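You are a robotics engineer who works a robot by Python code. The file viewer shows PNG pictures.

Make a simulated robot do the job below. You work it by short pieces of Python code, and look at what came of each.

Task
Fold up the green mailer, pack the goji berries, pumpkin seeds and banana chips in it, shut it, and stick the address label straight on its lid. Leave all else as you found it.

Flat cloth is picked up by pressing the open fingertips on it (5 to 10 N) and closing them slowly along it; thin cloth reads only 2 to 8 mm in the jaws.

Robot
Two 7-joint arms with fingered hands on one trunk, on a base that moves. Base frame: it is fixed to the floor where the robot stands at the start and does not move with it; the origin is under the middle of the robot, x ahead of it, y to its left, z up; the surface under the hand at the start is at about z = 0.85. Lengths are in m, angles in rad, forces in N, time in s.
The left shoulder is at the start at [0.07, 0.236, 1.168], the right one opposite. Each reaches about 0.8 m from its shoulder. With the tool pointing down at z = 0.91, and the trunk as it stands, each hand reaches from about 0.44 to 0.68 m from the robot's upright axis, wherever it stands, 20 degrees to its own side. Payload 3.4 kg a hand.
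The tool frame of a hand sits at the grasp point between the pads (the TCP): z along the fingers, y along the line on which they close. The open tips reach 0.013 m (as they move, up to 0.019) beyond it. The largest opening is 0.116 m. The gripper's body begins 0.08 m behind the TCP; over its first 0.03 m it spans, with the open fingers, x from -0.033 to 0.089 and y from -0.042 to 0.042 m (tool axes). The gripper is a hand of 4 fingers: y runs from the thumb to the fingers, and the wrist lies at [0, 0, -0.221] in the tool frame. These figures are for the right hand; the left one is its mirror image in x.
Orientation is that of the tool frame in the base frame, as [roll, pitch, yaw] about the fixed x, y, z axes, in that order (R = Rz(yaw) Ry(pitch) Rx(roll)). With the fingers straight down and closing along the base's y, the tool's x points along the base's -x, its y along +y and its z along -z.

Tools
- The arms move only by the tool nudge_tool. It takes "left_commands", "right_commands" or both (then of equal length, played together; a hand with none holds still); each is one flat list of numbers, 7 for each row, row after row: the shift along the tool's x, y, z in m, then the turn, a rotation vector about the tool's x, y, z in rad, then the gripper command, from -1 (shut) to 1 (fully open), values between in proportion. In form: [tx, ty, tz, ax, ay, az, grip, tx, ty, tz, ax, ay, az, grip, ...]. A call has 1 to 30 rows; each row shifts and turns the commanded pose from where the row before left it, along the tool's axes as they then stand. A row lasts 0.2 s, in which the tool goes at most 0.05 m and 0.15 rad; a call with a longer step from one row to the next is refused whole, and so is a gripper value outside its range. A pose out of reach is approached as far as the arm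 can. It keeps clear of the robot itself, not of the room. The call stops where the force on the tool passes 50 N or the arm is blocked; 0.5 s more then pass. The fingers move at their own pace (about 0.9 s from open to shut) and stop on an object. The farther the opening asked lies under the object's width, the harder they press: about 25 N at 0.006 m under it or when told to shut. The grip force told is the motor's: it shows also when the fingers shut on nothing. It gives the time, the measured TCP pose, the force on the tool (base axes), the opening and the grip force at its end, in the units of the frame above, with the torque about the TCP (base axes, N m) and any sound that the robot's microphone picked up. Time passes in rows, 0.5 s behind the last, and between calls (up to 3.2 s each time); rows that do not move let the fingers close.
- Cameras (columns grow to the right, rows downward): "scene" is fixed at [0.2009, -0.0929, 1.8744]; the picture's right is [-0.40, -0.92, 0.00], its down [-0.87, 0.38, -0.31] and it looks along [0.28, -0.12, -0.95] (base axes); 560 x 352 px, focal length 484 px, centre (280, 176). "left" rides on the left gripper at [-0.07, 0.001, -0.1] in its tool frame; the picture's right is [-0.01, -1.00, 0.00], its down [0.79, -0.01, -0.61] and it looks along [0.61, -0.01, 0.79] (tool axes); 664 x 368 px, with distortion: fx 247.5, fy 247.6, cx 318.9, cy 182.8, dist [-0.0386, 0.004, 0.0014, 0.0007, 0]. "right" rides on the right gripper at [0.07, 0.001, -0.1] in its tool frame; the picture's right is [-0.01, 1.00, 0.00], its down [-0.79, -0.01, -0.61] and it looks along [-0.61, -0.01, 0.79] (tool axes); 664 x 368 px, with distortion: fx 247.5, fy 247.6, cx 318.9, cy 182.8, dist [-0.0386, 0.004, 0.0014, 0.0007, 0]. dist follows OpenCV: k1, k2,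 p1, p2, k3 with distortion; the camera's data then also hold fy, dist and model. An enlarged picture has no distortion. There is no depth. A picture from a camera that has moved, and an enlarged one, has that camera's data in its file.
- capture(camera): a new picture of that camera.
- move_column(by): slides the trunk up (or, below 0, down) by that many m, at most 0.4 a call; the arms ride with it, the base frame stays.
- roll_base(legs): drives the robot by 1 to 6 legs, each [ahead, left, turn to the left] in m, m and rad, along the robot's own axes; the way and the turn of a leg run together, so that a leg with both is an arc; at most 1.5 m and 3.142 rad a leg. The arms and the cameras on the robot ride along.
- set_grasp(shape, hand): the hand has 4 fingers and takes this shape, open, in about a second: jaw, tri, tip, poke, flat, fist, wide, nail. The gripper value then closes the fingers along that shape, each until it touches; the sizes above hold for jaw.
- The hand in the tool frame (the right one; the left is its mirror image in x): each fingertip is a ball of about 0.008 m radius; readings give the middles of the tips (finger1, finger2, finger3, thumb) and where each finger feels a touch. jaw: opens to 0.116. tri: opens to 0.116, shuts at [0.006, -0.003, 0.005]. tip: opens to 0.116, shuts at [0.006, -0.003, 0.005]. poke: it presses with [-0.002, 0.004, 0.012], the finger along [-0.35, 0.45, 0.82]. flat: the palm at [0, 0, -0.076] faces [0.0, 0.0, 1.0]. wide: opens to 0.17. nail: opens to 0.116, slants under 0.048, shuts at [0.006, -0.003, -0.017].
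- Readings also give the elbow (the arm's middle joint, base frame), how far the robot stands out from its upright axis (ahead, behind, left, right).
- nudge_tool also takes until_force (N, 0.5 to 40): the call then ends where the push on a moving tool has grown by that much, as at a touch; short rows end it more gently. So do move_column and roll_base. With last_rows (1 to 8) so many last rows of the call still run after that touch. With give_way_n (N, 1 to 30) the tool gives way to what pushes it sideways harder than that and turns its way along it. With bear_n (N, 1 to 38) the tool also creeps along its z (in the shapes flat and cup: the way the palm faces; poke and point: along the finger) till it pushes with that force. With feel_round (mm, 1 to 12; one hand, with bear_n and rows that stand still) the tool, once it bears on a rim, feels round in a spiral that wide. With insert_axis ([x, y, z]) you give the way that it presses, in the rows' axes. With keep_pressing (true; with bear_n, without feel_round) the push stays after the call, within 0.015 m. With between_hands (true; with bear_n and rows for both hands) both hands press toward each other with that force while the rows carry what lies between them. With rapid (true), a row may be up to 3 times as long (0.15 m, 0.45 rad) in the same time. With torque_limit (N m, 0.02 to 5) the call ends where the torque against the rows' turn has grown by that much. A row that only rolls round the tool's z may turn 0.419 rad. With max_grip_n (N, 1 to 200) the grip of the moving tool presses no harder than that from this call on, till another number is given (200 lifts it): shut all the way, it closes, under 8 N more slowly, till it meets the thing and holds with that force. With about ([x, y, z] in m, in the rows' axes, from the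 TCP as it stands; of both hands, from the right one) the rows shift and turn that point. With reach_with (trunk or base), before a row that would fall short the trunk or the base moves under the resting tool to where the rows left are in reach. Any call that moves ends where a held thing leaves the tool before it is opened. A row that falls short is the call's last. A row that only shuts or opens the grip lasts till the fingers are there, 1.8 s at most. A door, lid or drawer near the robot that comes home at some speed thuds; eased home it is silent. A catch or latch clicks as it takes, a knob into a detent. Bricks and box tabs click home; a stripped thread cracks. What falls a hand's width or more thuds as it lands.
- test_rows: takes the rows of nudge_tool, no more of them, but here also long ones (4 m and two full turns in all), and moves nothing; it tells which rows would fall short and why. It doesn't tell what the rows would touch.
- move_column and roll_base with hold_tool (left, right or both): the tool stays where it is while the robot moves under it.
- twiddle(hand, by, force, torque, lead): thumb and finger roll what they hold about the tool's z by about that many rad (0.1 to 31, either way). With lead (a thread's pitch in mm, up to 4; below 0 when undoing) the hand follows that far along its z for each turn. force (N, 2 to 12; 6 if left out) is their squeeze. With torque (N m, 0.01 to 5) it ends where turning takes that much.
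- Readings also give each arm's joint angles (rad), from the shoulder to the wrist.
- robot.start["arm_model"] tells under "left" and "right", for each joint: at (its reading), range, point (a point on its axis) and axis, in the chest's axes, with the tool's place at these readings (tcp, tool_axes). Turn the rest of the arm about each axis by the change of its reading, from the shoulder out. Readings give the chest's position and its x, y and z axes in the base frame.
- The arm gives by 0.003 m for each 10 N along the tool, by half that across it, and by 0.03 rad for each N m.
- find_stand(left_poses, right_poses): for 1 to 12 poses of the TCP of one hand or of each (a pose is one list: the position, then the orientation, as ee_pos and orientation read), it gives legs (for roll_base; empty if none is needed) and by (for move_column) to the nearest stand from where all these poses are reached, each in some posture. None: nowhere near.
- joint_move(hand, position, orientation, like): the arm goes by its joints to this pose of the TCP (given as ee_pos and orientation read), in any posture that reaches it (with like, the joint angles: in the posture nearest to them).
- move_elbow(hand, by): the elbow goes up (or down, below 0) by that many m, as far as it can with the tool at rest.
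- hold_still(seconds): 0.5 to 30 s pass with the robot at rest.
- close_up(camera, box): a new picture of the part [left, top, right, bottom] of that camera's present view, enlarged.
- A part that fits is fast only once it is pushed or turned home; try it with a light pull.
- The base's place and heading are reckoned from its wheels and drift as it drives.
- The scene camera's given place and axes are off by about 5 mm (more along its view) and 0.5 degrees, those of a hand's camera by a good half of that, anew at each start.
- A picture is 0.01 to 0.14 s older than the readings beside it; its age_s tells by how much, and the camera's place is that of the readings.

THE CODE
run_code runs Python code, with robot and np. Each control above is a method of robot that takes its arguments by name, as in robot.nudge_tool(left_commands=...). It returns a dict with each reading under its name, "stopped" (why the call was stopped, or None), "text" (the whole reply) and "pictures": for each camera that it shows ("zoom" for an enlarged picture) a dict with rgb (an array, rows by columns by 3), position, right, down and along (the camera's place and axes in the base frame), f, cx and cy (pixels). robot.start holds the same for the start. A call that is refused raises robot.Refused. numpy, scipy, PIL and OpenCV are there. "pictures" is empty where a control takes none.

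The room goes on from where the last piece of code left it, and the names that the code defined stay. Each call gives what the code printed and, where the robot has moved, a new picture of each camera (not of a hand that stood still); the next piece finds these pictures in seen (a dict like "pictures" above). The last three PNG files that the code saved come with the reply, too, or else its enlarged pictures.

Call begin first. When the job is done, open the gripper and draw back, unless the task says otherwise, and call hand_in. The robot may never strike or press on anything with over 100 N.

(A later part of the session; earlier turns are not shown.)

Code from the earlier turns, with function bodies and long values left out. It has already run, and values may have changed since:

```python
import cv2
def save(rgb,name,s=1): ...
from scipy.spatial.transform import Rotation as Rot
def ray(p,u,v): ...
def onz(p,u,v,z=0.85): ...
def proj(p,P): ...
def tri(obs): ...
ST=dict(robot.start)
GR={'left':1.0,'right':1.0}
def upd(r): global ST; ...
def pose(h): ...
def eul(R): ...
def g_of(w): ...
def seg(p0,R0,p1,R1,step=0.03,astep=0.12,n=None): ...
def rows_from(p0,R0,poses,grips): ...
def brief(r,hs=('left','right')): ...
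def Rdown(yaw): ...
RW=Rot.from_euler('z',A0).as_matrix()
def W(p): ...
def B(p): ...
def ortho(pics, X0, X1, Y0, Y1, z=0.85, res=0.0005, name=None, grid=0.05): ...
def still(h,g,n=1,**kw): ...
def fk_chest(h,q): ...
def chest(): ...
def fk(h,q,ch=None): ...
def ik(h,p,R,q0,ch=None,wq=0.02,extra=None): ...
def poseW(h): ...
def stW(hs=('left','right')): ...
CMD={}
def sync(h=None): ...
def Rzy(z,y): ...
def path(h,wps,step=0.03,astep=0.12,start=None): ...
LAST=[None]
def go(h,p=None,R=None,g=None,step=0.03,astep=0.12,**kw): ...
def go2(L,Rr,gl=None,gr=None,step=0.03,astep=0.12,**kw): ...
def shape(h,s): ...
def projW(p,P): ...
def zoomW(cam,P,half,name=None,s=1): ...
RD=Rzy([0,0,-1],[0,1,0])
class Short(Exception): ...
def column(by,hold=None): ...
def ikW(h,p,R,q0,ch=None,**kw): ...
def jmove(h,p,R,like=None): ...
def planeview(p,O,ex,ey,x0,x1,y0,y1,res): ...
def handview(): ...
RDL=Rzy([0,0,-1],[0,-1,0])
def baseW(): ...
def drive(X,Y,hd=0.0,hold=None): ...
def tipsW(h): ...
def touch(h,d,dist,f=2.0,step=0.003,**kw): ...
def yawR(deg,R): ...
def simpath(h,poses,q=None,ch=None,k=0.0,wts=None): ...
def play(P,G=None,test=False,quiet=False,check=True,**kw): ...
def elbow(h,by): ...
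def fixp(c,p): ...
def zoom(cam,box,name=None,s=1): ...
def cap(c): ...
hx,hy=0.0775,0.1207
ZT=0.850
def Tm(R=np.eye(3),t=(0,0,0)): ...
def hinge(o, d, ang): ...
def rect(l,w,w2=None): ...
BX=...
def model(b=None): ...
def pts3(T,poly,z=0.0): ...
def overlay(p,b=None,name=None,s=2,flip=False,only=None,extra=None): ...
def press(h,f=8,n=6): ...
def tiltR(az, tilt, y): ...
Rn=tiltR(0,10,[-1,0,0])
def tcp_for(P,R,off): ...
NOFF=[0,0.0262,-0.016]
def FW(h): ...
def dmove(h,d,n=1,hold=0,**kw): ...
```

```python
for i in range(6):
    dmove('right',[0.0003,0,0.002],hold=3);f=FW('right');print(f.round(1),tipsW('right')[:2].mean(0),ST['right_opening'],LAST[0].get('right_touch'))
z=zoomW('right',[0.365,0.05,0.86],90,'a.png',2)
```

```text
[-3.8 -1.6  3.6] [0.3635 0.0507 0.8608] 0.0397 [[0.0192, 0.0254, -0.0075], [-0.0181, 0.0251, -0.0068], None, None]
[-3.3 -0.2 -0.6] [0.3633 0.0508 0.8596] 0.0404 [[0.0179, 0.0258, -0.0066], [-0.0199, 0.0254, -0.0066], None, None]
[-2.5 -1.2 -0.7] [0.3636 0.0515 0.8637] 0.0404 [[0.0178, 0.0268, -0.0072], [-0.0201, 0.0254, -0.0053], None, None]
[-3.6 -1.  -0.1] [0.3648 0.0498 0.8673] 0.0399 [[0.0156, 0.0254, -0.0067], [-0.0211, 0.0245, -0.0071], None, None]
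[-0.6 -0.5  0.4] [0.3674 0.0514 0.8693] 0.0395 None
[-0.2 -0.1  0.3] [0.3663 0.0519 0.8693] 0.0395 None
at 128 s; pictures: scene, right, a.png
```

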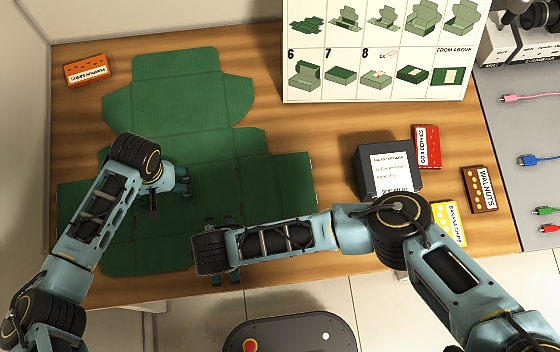

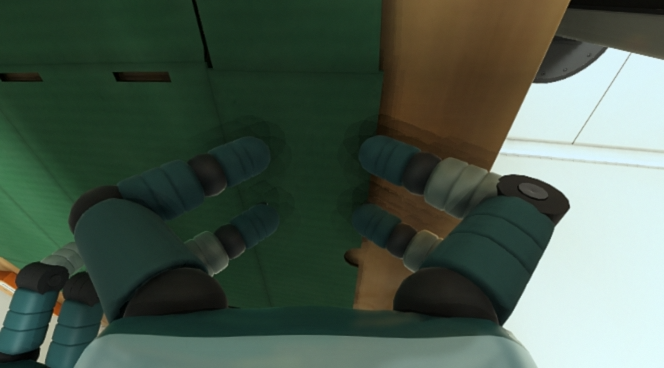

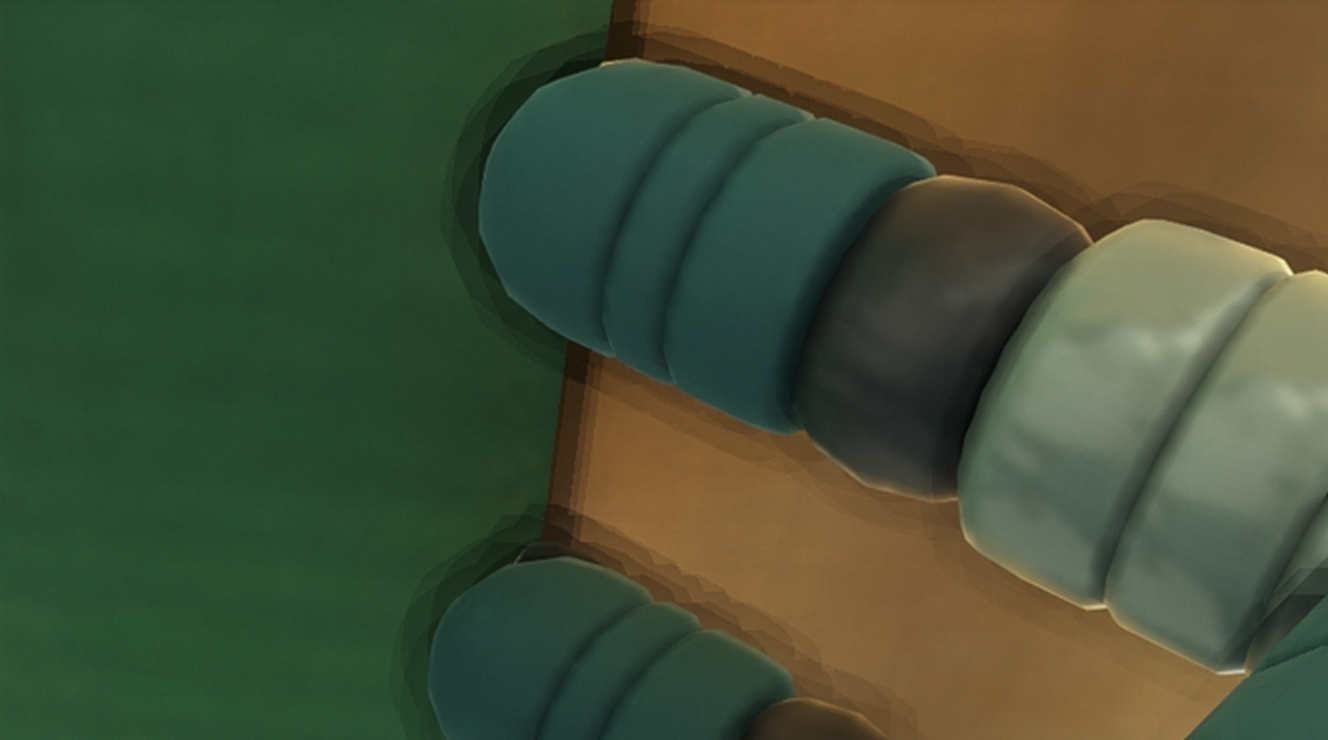

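```python
go('right',tcp_for([0.355,0.05,0.866],Rn,NOFF),Rn,step=0.006)
touch('right',[0,0,-1],0.012,2,step=0.002,quiet=True);dmove('right',[0,0,-0.0005],hold=2)
print(FW('right'),tipsW('right')[:2].mean(0))
for i in range(10):
    dmove('right',[0.002,0,0],hold=2);f=FW('right');print(f.round(1),tipsW('right')[:2].mean(0))
    if f[0]<-7.5: break
p0,_=CMD['right'];c0=p0+Rn@np.array(NOFF);print('cmd tip',c0)
Rr_=0.443-(c0[0]+0.002);print(Rr_)
P=[(p0+np.array([Rr_*(1-np.cos(a)),0,Rr_*np.sin(a)]),Rn) for a in np.radians(np.arange(5,46,5))]
play({'right':P});print(FW('right'),tipsW('right')[:2].mean(0),LAST[0].get('right_touch'));stW()
```

```text
[0.4423 0.6437 2.8   ] [0.3552 0.051  0.8595]
[-1.1 -0.8  4.6] [0.3571 0.0503 0.8596]
[-1.4  0.2  3.3] [0.3562 0.0505 0.8586]
[-1.8  0.3  3.5] [0.3601 0.0486 0.8589]
[-1.2  0.4  1.2] [0.3621 0.0508 0.8594]
[-3.9 -1.3  3.9] [0.3642 0.0516 0.8589]
[-6.  -0.4  5.8] [0.3651 0.0506 0.8596]
[-6.2 -0.6  5.5] [0.3671 0.0498 0.8599]
[-7.9 -2.3  6.6] [0.3679 0.0496 0.8605]
cmd tip [0.3711 0.0507 0.8589]
0.06989010138693424
[-0.8394 -0.3398 -0.1   ] [0.3924 0.0495 0.9063] None
  left p [0.5409 0.1696 0.8648] y [ 0. -1. -0.] z [ 0.  0. -1.] F [ 1.1  0.3 10.5] op 0.0779 elb [0.269 0.303 1.134] q [ 0.59  0.58 -0.82  1.38  0.8  -1.48 -1.04]
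  right p [0.4209 0.0495 0.8956] y [-0.99  0.   -0.17] z [ 0.17  0.   -0.99] F [-0.8 -0.3 -0.1] op 0.0397 elb [ 0.346 -0.244  1.185] q [ 1.04 -0.1  -1.72  1.36  0.89 -1.39 -1.57]
at 141 s; pictures: scene, right
```

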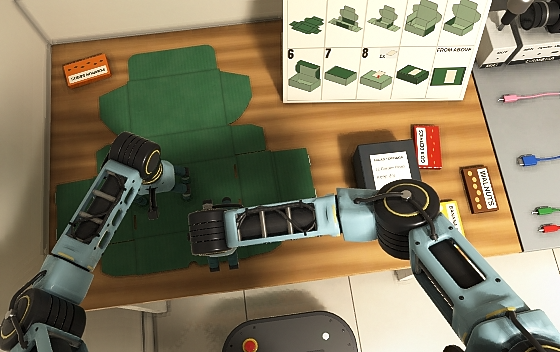

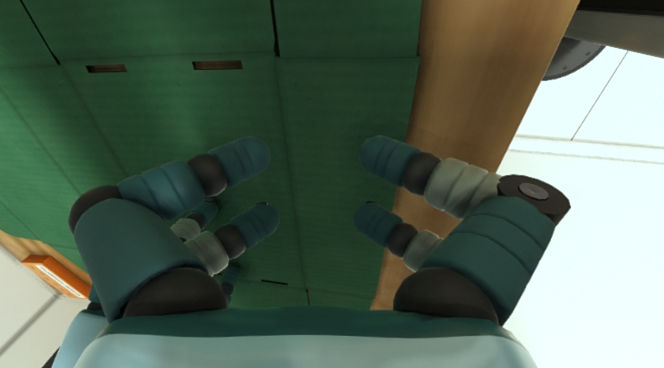

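```python
go('right',[0.38,-0.13,0.96],tiltR(0,0,[-1,0,0]))
def greenness(p):
    a=np.asarray(p['rgb']).astype(np.float32)+4;s=a.sum(2)
    g=(a[...,1]-np.maximum(a[...,0],a[...,2]))/s;w=(a[...,0]-a[...,1])/s*((a[...,1]-a[...,2])>5)
    return np.clip((g-0.04)/0.06,0,1),np.clip((w-0.03)/0.06,0,1)
def fitflat(pics,keys=('x','y','yaw'),parts=None,span=None):
    from scipy.optimize import minimize
    Gs=[[cv2.GaussianBlur(m,(0,0),1.0) for m in greenness(p)] for p in pics]
    def score(v,d):
        b=dict(zip(keys,v));I=[];O=[]
        for n,(T,poly) in model(b).items():
            if n.startswith('slot') or (parts and n not in parts): continue
            Pq=np.array(poly);c=Pq.mean(0)
            for i in range(len(Pq)):
                a,e=Pq[i],Pq[(i+1)%len(Pq)];L=np.linalg.norm(e-a);nn=np.array([e[1]-a[1],a[0]-e[0]])/L
                if nn@(a-c)<0: nn=-nn
                Q=np.linspace(a,e,max(3,int(L/0.004)))[1:-1]
                I.append(pts3(T,Q-nn*d));O.append(pts3(T,Q+nn*d))
        I=np.vstack(I);O=np.vstack(O);s=0
        for p,(g,w) in zip(pics,Gs):
            ui=projW(p,I).astype(np.float32)-0.5;uo=projW(p,O).astype(np.float32)-0.5
            s+=(cv2.remap(g,ui[None,:,0],ui[None,:,1],1)*cv2.remap(w,uo[None,:,0],uo[None,:,1],1)).sum()
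        return -s
    sc=np.array([0.001 if k in 'xyz' else 0.4 for k in keys]);v=np.array([BX[k] for k in keys],float)
    for d in(0.012,0.005,0.002,0.001):
        r=minimize(lambda u:score(v+u*sc,d),np.zeros(len(v)),method='Nelder-Mead',options=dict(initial_simplex=np.vstack([np.zeros(len(v)),np.eye(len(v))*d*700]),xatol=0.1,fatol=0.5));v=v+r.x*sc
    BX.update(dict(zip(keys,map(float,v))));print('fit',dict(zip(keys,v.round(4))),-r.fun)
zs=zoom('scene',[10,35,400,280]);fitflat([zs]);overlay(zs,name='a.png')
```

```text
fit {'x': np.float64(0.5253), 'y': np.float64(0.1237), 'yaw': np.float64(1.3446)} 91.01567077636719
at 143 s; pictures: scene, right, a.png
```

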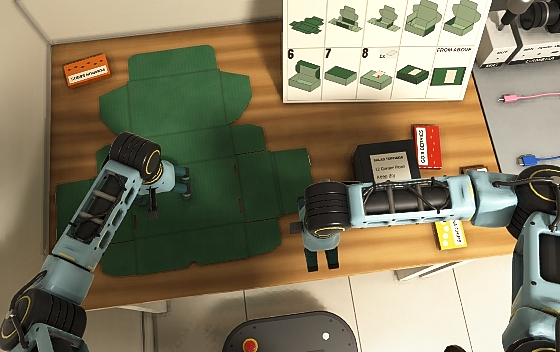

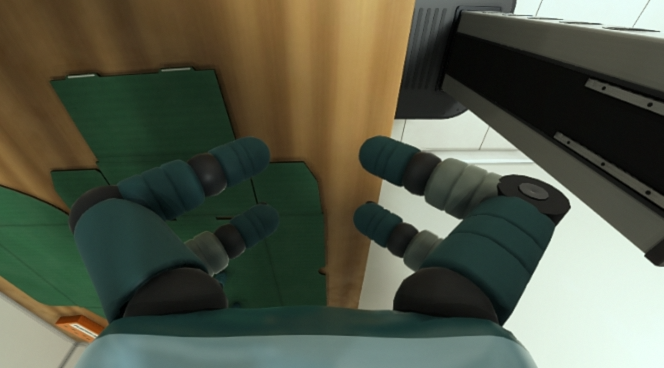

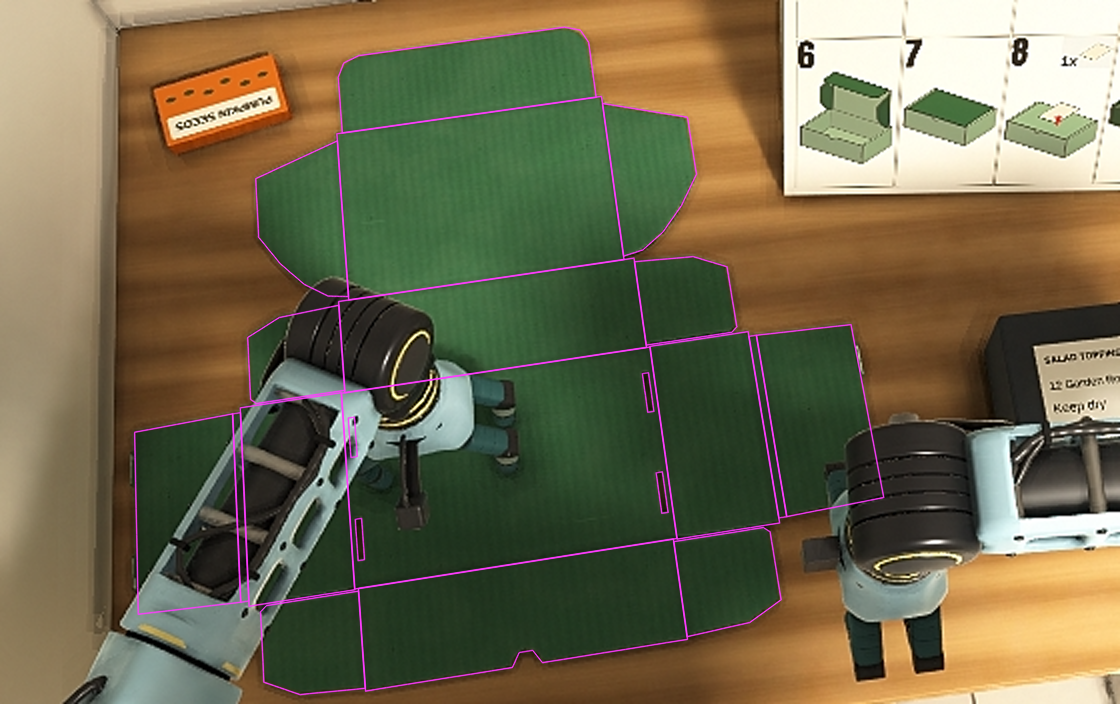

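```python
go('right',[0.42,-0.2,1.0],RD)
sync('left');p,R=CMD['left'];R2=yawR(-1.3,RDL)
P=path('left',[(p+[-0.085,-0.03,0],R2),(p+[-0.085,-0.062,0],R2)],0.008)
play({'left':P},test=True)
play({'left':P},bear_n=7);stW()
BX.update(x=BX['x']-0.085,y=BX['y']-0.062,yaw=0)
zs=zoom('scene',[10,50,400,295]);fitflat([zs]);overlay(zs,name='a.png')
```

```text
left elbow/wrist max Y 0.337
test: every row is in reach
  left p [0.4542 0.1084 0.8661] y [-0.03 -1.    0.  ] z [ 0. -0. -1.] F [-0.8  3.1  5.6] op 0.0781 elb [0.229 0.313 1.113] q [ 0.41  0.63 -0.88  1.75  0.71 -1.55 -0.8 ]
  right p [ 0.4216 -0.201   0.9979] y [0. 1. 0.] z [-0.  0. -1.] F [-0.3  0.2  0. ] op 0.0397 elb [ 0.3   -0.482  1.223] q [ 1.04  0.81 -1.36  2.1   1.18 -1.59 -0.32]
fit {'x': np.float64(0.4509), 'y': np.float64(0.0524), 'yaw': np.float64(1.0411)} 25.818496704101562
at 150 s; pictures: scene, right, left, a.png
```

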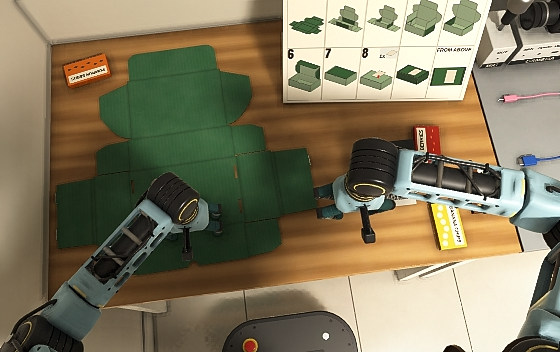

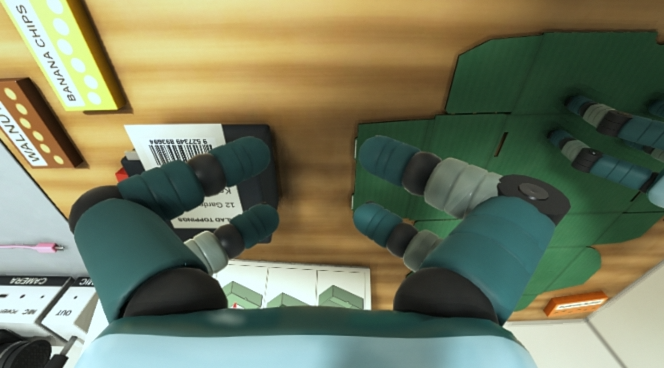

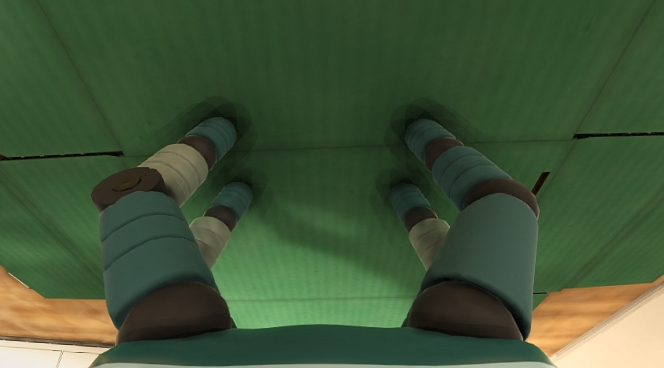

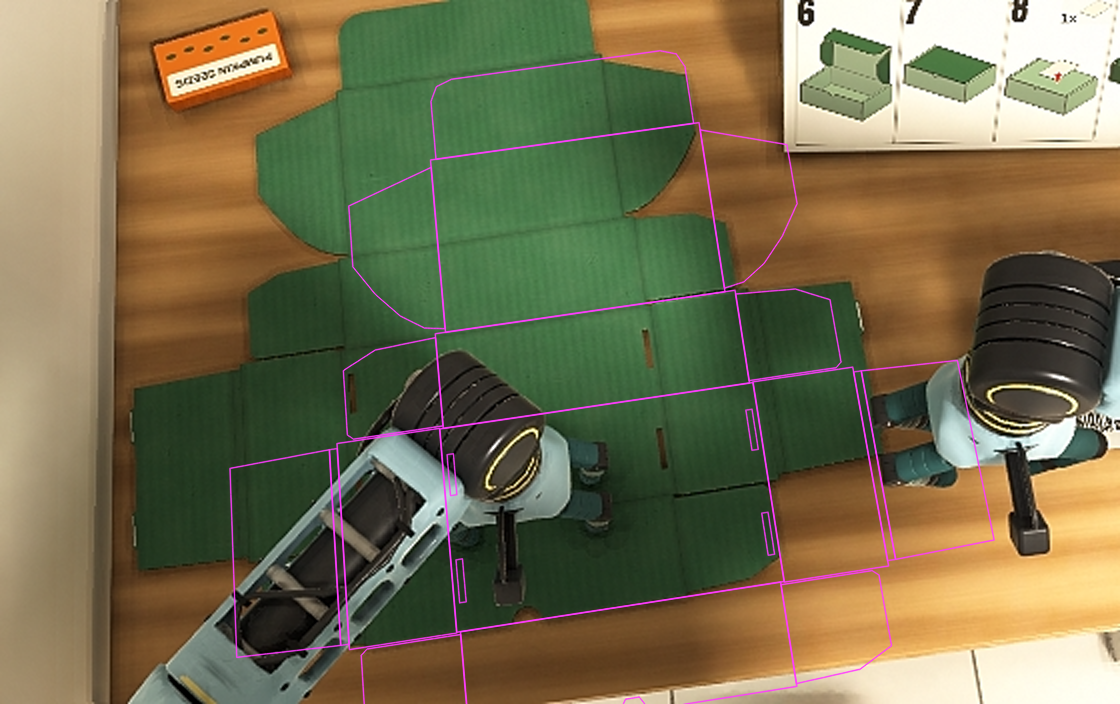

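```python
print(LAST[0].get('left_touch'),LAST[0]['left_fingertips'])
BX.update(x=0.5253,y=0.1237,yaw=1.34)
dmove('left',[0,0,0.012],2);go('left',[0.54,0.125,0.876],RDL,1)
touch('left',[0,0,-1],0.02,2,quiet=True);r=press('left',10);print(r.get('left_touch'),r['left_fingertips']);stW(['left'])
for i in range(3):
    r=dmove('left',[-0.006,0,0],3,bear_n=10);print(FW('left'),poseW('left')[0],r.get('left_touch'))
zs=zoom('scene',[10,50,400,295]);fitflat([zs]);overlay(zs,name='a.png')
```

```text
[[-0.0194, 0.0505, 0.013], [0.0183, 0.0495, 0.0122], [0.019, -0.0524, 0.0129], [-0.0189, -0.0529, 0.0125]] [[-0.0191, 0.0455, 0.0051], [0.0184, 0.0443, 0.0051], [0.0193, -0.0472, 0.0045], [-0.0191, -0.0478, 0.0045]]
[[-0.0186, 0.0665, 0.0105], [0.0193, 0.0659, 0.0112], [0.0189, -0.0665, 0.0112], [-0.0187, -0.0671, 0.0113]] [[-0.0188, 0.0659, 0.0041], [0.0189, 0.0652, 0.0044], [0.0186, -0.0668, 0.0043], [-0.019, -0.0673, 0.0044]]
  left p [0.5401 0.1238 0.8627] y [ 0. -1.  0.] z [-0. -0. -1.] F [-0.7  0.5  9.7] op 0.1151 elb [0.279 0.277 1.127] q [ 0.61  0.48 -0.86  1.35  0.75 -1.5  -0.98]
[ 3.7092  0.1077 10.6   ] [0.5361 0.1231 0.8647] [[-0.0199, 0.0668, 0.0115], [0.0192, 0.0668, 0.0107], [0.0193, -0.0657, 0.0114], [-0.018, -0.0651, 0.0111]]
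[4.2176 0.1468 8.9   ] [0.5306 0.1235 0.8637] [[-0.0198, 0.0653, 0.0109], [0.0192, 0.0667, 0.0108], [0.0191, -0.0652, 0.0109], [-0.018, -0.0661, 0.0116]]
[3.3392 0.3154 9.5   ] [0.5236 0.1229 0.8633] [[-0.0191, 0.0663, 0.0112], [0.0196, 0.0662, 0.0104], [0.0191, -0.0661, 0.0111], [-0.019, -0.0658, 0.0116]]
fit {'x': np.float64(0.5213), 'y': np.float64(0.1232), 'yaw': np.float64(1.4715)} 96.9104232788086
at 159 s; pictures: scene, left, a.png
```

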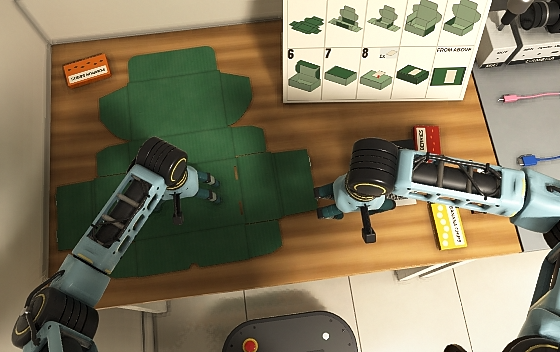

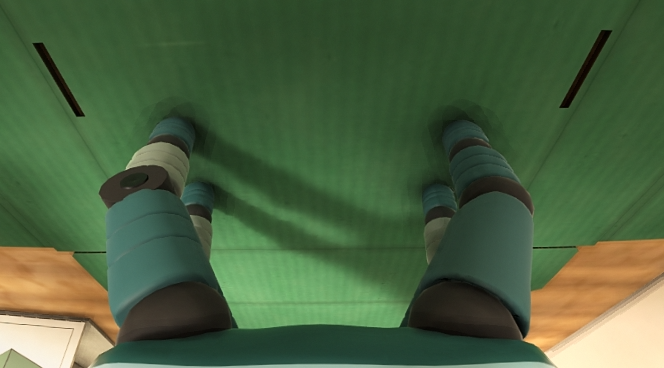

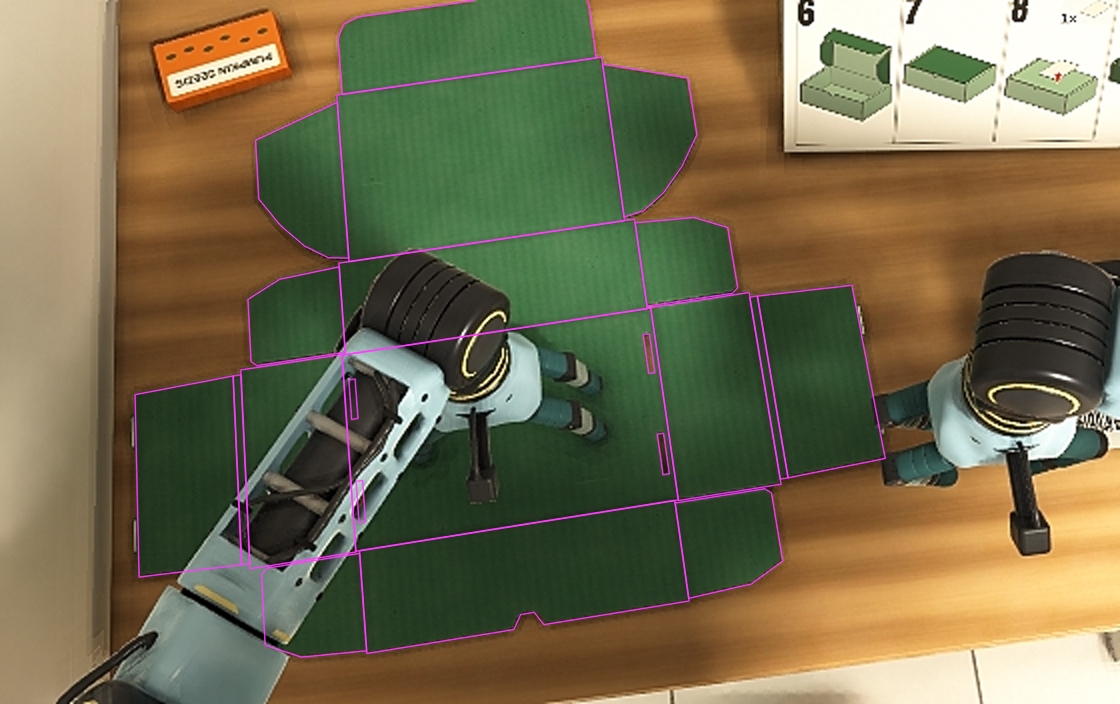

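```python
r=dmove('left',[-0.04,-0.015,0],8,bear_n=10);print(FW('left'),poseW('left')[0],r.get('left_touch'))
BX.update(x=BX['x']-0.03,y=BX['y']-0.01)
zs=zoom('scene',[10,50,400,295]);fitflat([zs]);overlay(zs,name='a.png')
```

```text
[3.5229 1.5096 8.    ] [0.484  0.1086 0.864 ] [[-0.0195, 0.0674, 0.011], [0.0188, 0.0661, 0.0107], [0.0188, -0.0653, 0.0115], [-0.0181, -0.0666, 0.0114]]
fit {'x': np.float64(0.5081), 'y': np.float64(0.1184), 'yaw': np.float64(2.0626)} 99.43704223632812
at 162 s; pictures: scene, left, a.png
```

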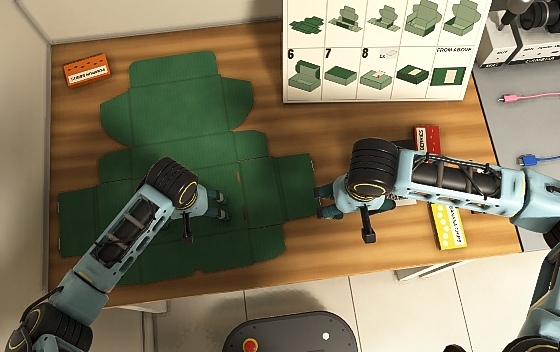

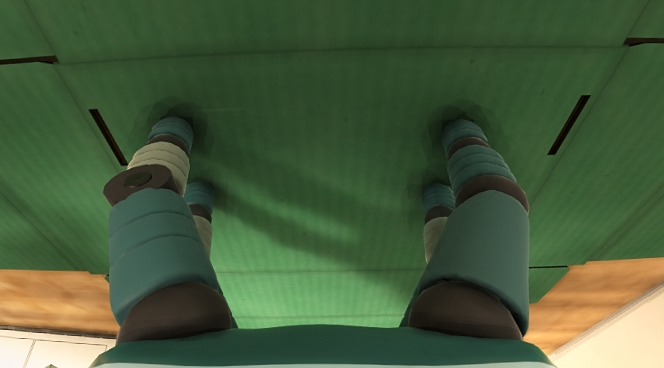

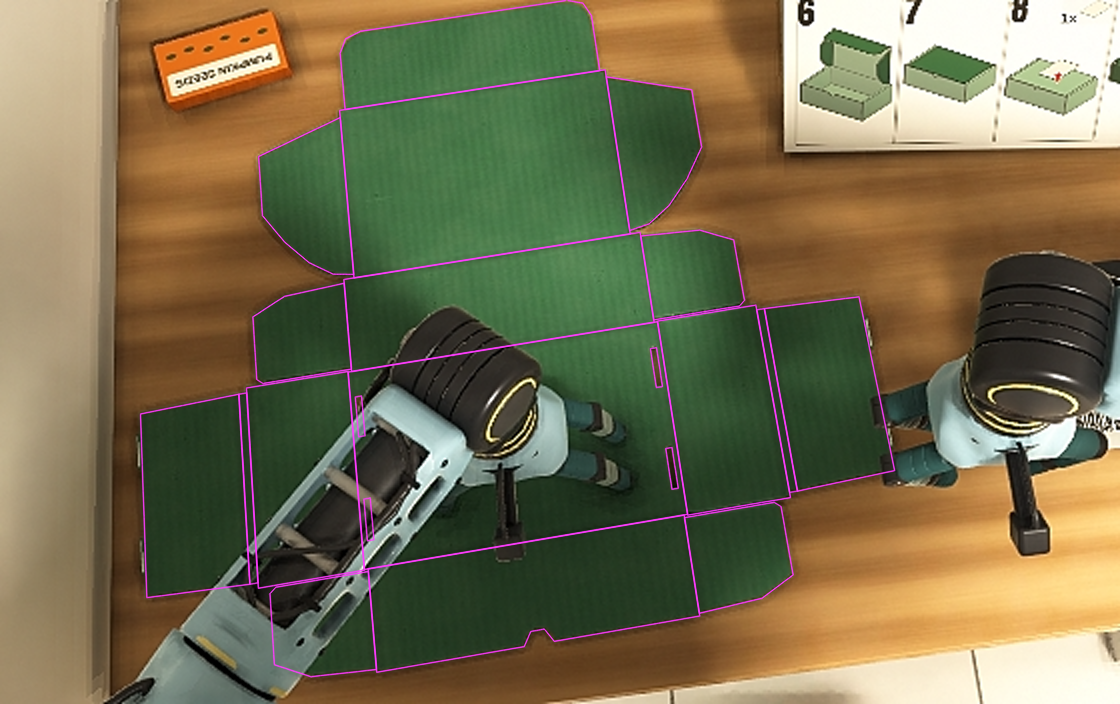

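```python
def segdist(a,b,c,d):
    s=np.linspace(0,1,12)[:,None];A=a+(b-a)*s;C=c+(d-c)*s
    return np.linalg.norm(A[:,None]-C[None],axis=2).min()
def caps(h,q):
    p,R,pts,_=fk(h,q);p=W(p);R=RW.T@R;pts=pts@RW;sx=1 if h=='right' else -1
    return [(pts[3],pts[5],0.045),(pts[5],p-R[:,2]*0.17,0.055),(p-R[:,2]*0.17,p-R[:,2]*0.10,0.045),(p-R[:,2]*0.11,p-R[:,2]*0.10+R[:,0]*0.075*sx,0.015),(p-R[:,2]*0.08,p,0.03)]
def armgap(ql,qr):
    return min(segdist(a,b,c,d)-r1-r2 for a,b,r1 in caps('left',ql) for c,d,r2 in caps('right',qr))
def gap(P):
    n=max(len(v) for v in P.values());Q={}
    for h in('left','right'):
        Q[h]=[x[0] for x in simpath(h,P[h],k=0.1)] if h in P else [np.array(ST[h+'_joint angles'])]
        Q[h]+=[Q[h][-1]]*(n-len(Q[h]))
    return round(min(armgap(a,b) for a,b in zip(Q['left'],Q['right'])),3)
def bpt(x,y,z=0.0):
    # point given in the box's base axes -> table axes; z above the table
    a=np.radians(BX['yaw']);return np.array([BX['x']+x*np.cos(a)-y*np.sin(a),BX['y']+x*np.sin(a)+y*np.cos(a),ZT+z])
def bR(R): return yawR(BX['yaw'],R)
def bdir(x,y,z=0.0): return bpt(x,y,z)-bpt(0,0,0)
dmove('left',[0,0,0.012],2);go('left',bpt(0.045,0.01,0.024),bR(RDL),1)
touch('left',[0,0,-1],0.02,2,quiet=True);press('left',22,8);stW(['left'])
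shape('right','jaw')
Ro=bR(tiltR(0,0,[1,0,0]))
P=path('right',[([0.33,-0.12,0.97],Ro),(bpt(-0.1535-0.016-0.066,-0.06,0.05),Ro),(bpt(-0.1535-0.016-0.066,-0.06,0.022),Ro)])
print(gap({'right':P}),gap({'right':P+path('right',[(bpt(-0.0775-0.07,-0.06,0.09),Ro)],start=P[-1])}));play({'right':P},test=True)
```

```text
left p [0.5511 0.1305 0.8638] y [ 0.04 -1.    0.  ] z [ 0. -0. -1.] F [-2.8  3.2 23.7] op 0.1159 elb [0.286 0.273 1.127] q [ 0.64  0.46 -0.85  1.29  0.75 -1.49 -0.98]
0.1 0.055
test: every row is in reach
at 168 s; pictures: scene, right, left
```

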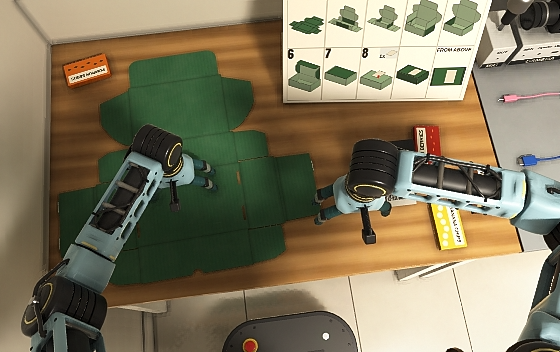

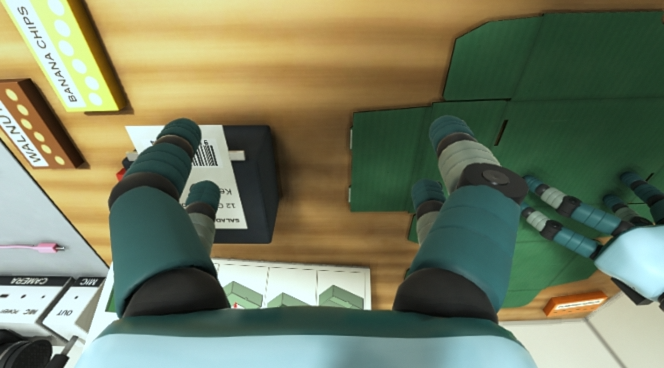

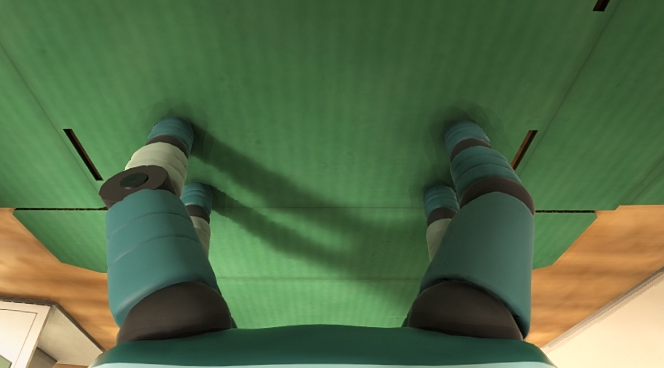

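```python
play({'right':P})
touch('right',[0,0,-1],0.02,2,step=0.002,quiet=True);dmove('right',[0,0,0.0],hold=2)
print(FW('right'),tipsW('right')[:2].mean(0),LAST[0].get('right_touch'))
for i in range(14):
    dmove('right',bdir(0.002,0),hold=2);f=FW('right');print(f.round(1),tipsW('right')[:2].mean(0),ST['right_opening'],LAST[0].get('right_touch'))
    if f[0]<-7: break
```

```text
[0.4605 1.6876 1.2   ] [0.343  0.0509 0.8568] [[0.0187, 0.066, 0.0122], [-0.0187, 0.0662, 0.0119], None, None]
[0.7 0.2 0.5] [0.344  0.0503 0.8583] 0.1153 None
[-0.7  0.2  1. ] [0.3455 0.05   0.8582] 0.1158 [[0.0191, 0.0667, 0.0117], [-0.0188, 0.0658, 0.0121], None, None]
[-0.3 -0.1  0.6] [0.3476 0.0503 0.8583] 0.1156 [[0.0213, 0.0697, 0.0111], None, None, None]
[-2.5  0.3  1.3] [0.3487 0.0506 0.8562] 0.1156 [[0.0213, 0.0697, 0.0107], [-0.0175, 0.0686, 0.0115], None, None]
[-6.6  0.4  2.1] [0.3491 0.0503 0.8574] 0.1156 [[0.0196, 0.0709, 0.0108], [-0.0173, 0.0702, 0.0111], None, None]
[-10.2  -3.    1.2] [0.3489 0.0511 0.8583] 0.1161 [[0.0209, 0.0703, 0.0112], [-0.0163, 0.0715, 0.0112], None, None]
at 183 s; pictures: scene, right
```

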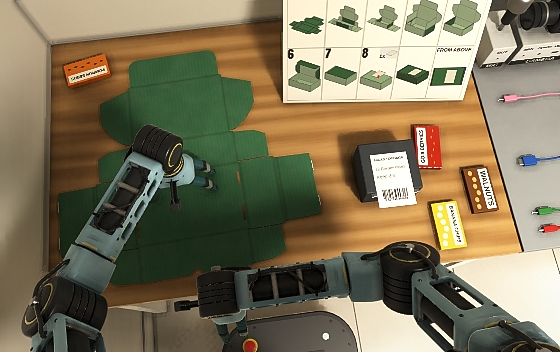

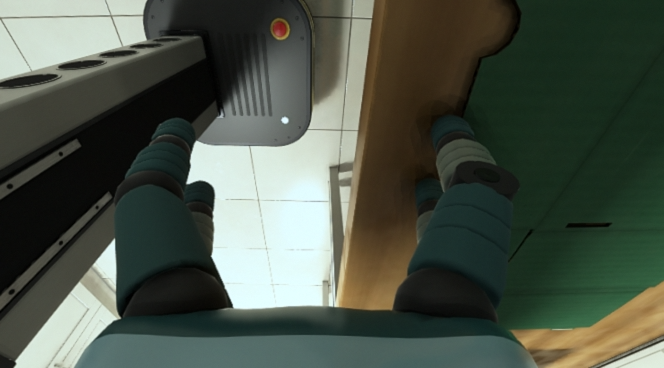

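```python
p0,_=CMD['right'];Rr_=0.0715
def arcP(p0,R,din,r,a0,a1,da=5):
    A=np.radians(np.linspace(a0,a1,int(np.ceil(abs(a1-a0)/da))+1)[1:])
    return [(p0+np.array(din)*r*(1-np.cos(a))+np.array([0,0,r*np.sin(a)]),R) for a in A]
play({'right':arcP(p0,Ro,bdir(1,0),Rr_,0,35)});print(FW('right'),tipsW('right')[:2].mean(0),LAST[0].get('right_touch'));stW()
```

```text
[-0.2888 -0.0812  0.3   ] [0.3759 0.052  0.9019] None
  left p [0.5522 0.1294 0.8632] y [ 0.04 -1.    0.  ] z [ 0. -0. -1.] F [ 2.   1.6 24. ] op 0.1156 elb [0.286 0.272 1.131] q [ 0.64  0.46 -0.85  1.29  0.75 -1.49 -0.98]
  right p [0.3016 0.0494 0.9024] y [ 1.    0.04 -0.01] z [-0.01  0.   -1.  ] F [-0.3 -0.1  0.3] op 0.1161 elb [ 0.286 -0.255  1.112] q [ 0.67 -0.07 -1.5   1.6   0.67 -1.68  1.54]
at 185 s; pictures: scene, right
```

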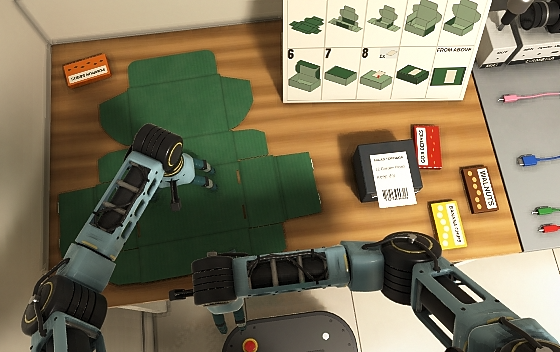

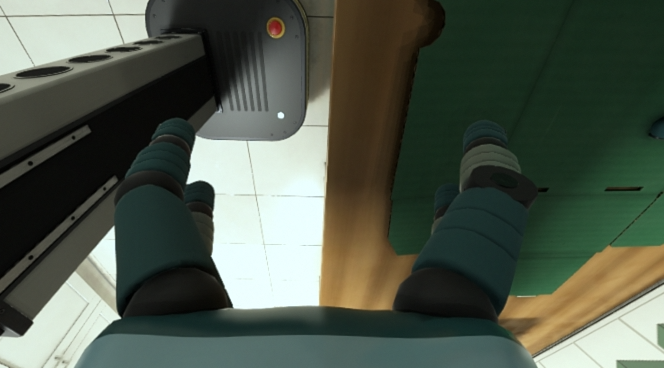

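```python
print(ST['right_fingertips'])
zs=zoom('scene',[10,50,400,295]);fitflat([zs],parts=['Bk','lid','tuck','dL','dR','eBL','eBR','sL','sR','iL','iR'])
overlay(cap('right'),name='a.png')
overlay(zoom('scene',[170,200,320,295]),name='b.png')
```

```text
[[0.0192, 0.0759, -0.0003], [-0.0194, 0.0728, 0.0004], [-0.019, -0.0653, 0.0058], [0.0196, -0.0665, 0.0048]]
fit {'x': np.float64(0.5089), 'y': np.float64(0.1178), 'yaw': np.float64(2.5371)} 73.64109802246094
at 185 s; pictures: a.png, b.png
```

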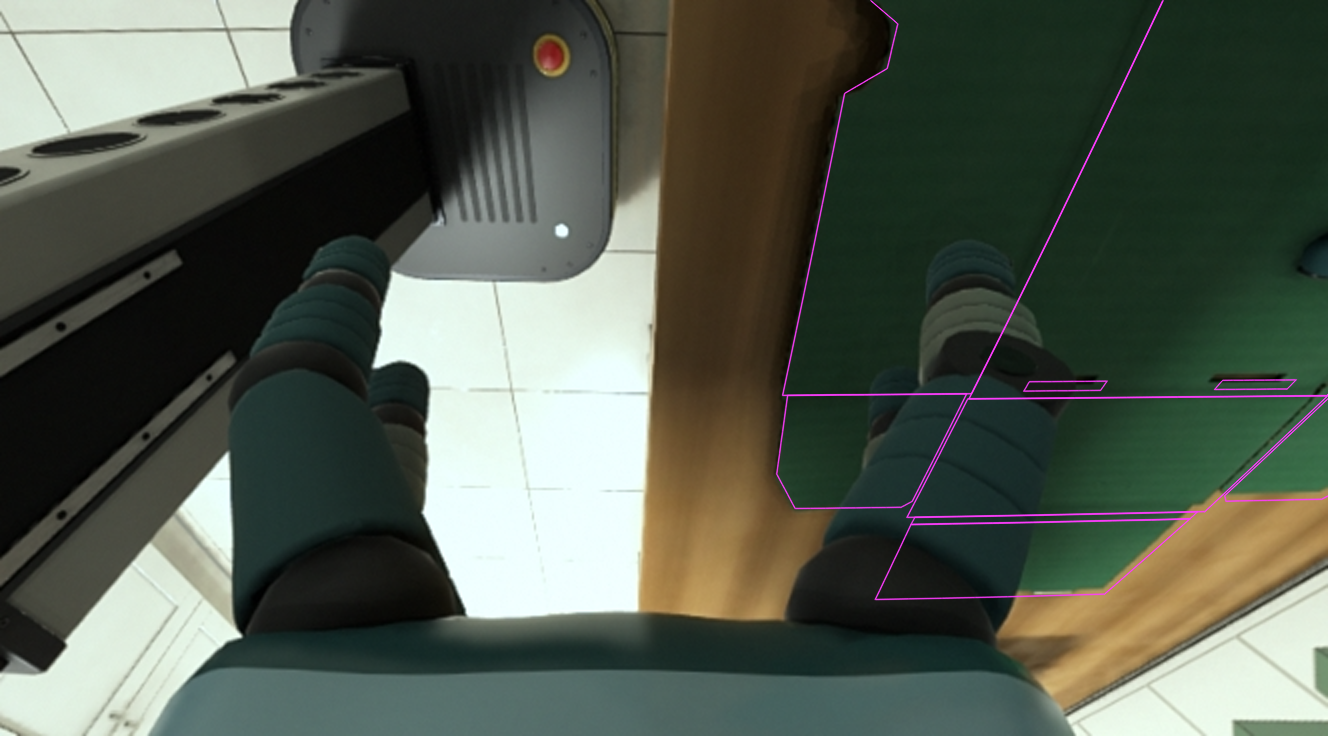

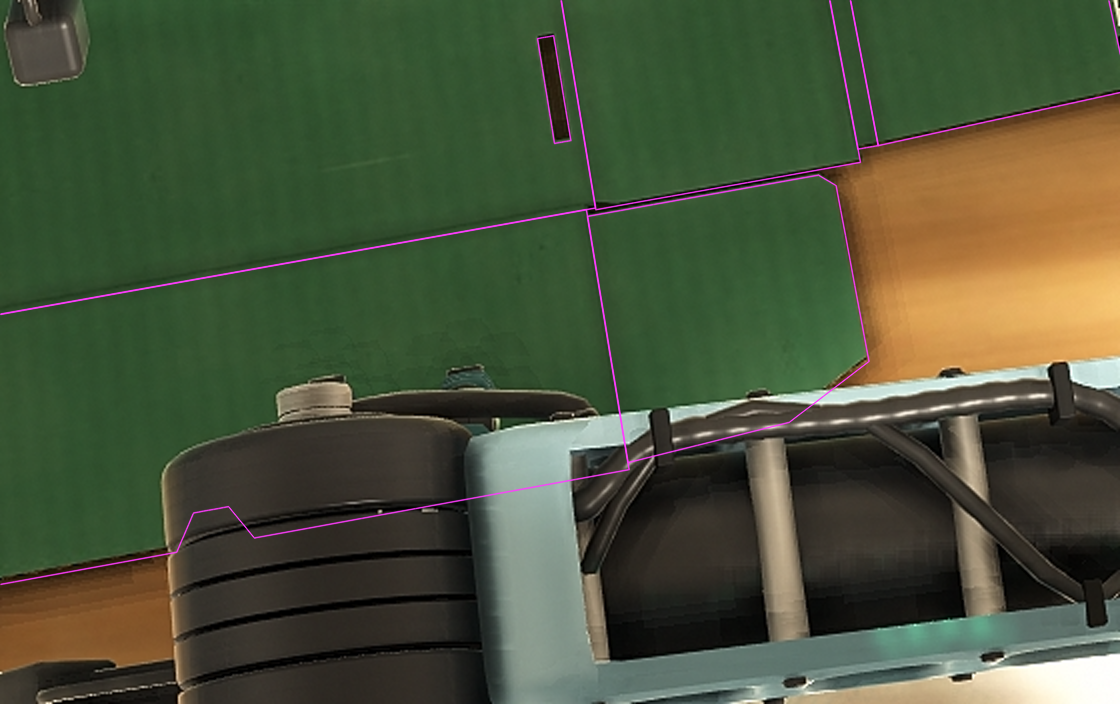

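```python
go('right',[0.33,-0.12,0.97],Ro);shape('right','jaw');go('right',[0.38,-0.25,1.02],Ro)
def stroke(start,d,dyaw,f=20,y0=0):
    dmove('left',[0,0,0.012],2);go('left',[start[0],start[1],0.874],yawR(y0,RDL),1)
    touch('left',[0,0,-1],0.02,2,quiet=True);press('left',f,3)
    p,R=CMD['left'];go('left',p+[d[0],d[1],0],yawR(y0+dyaw,RDL),step=0.008,bear_n=f);print(FW('left'))
stroke((0.58,0.165),(-0.11,-0.075),-12,y0=6)
BX.update(x=BX['x']-0.045,y=BX['y']-0.03)
zs=zoom('scene',[10,60,400,305]);fitflat([zs]);overlay(zs,name='a.png');stW()
```

```text
!! left off by [-0.0001 -0.0002 -0.0088]
  !! left off by [-0.0002 -0.001  -0.0075]
[ 6.64    4.4633 21.7   ]
fit {'x': np.float64(0.4702), 'y': np.float64(0.076), 'yaw': np.float64(10.6586)} 12.068100929260254
  left p [0.4732 0.0914 0.8655] y [-0.1  -0.99 -0.  ] z [ 0.  0. -1.] F [ 6.6  4.5 21.7] op 0.1154 elb [0.245 0.293 1.112] q [ 0.47  0.55 -0.9   1.66  0.7  -1.55 -0.88]
  right p [ 0.3805 -0.2486  1.0199] y [ 1.    0.04 -0.  ] z [-0.  0. -1.] F [ 0.5 -0.2 -0.3] op 0.1156 elb [ 0.24  -0.516  1.212] q [ 0.76  1.   -1.04  2.34  1.15 -1.71  1.15]
at 198 s; pictures: scene, right, left, a.png
```

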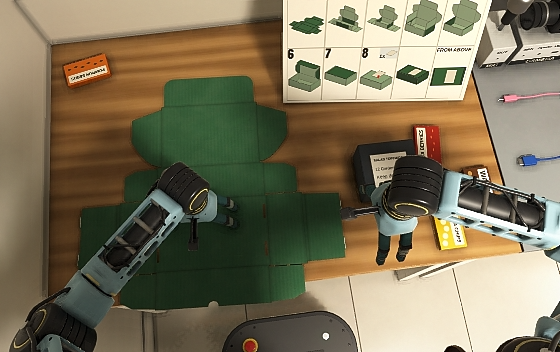

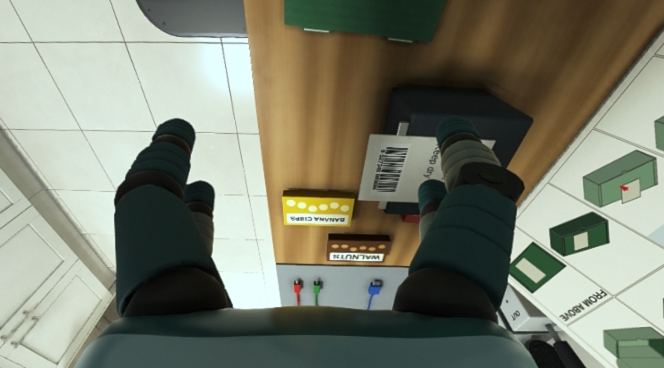

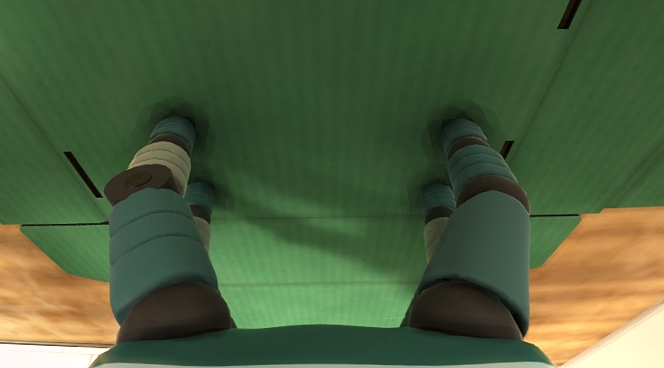

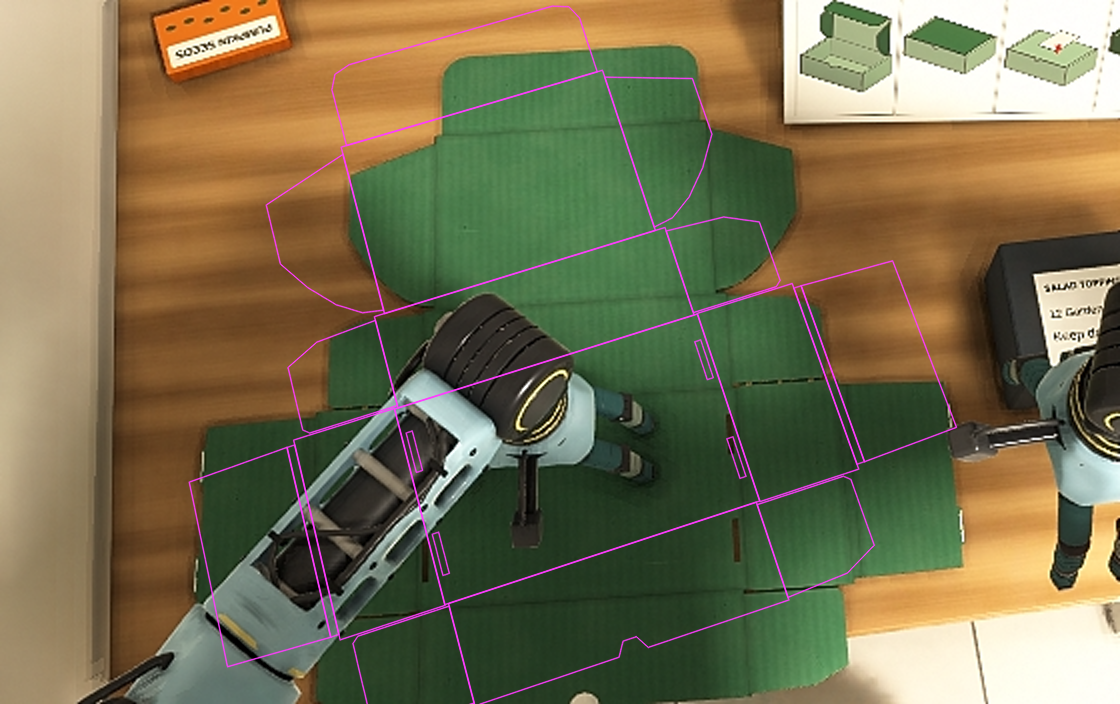

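```python
BX.update(x=0.42,y=0.058,yaw=-4)
zs=zoom('scene',[10,70,400,315]);fitflat([zs]);overlay(zs,name='a.png')
overlay(cap('left'),name='b.png',flip=True)
```

```text
fit {'x': np.float64(0.4369), 'y': np.float64(0.0754), 'yaw': np.float64(-4.0206)} 78.0794906616211
at 198 s; pictures: a.png, b.png
```

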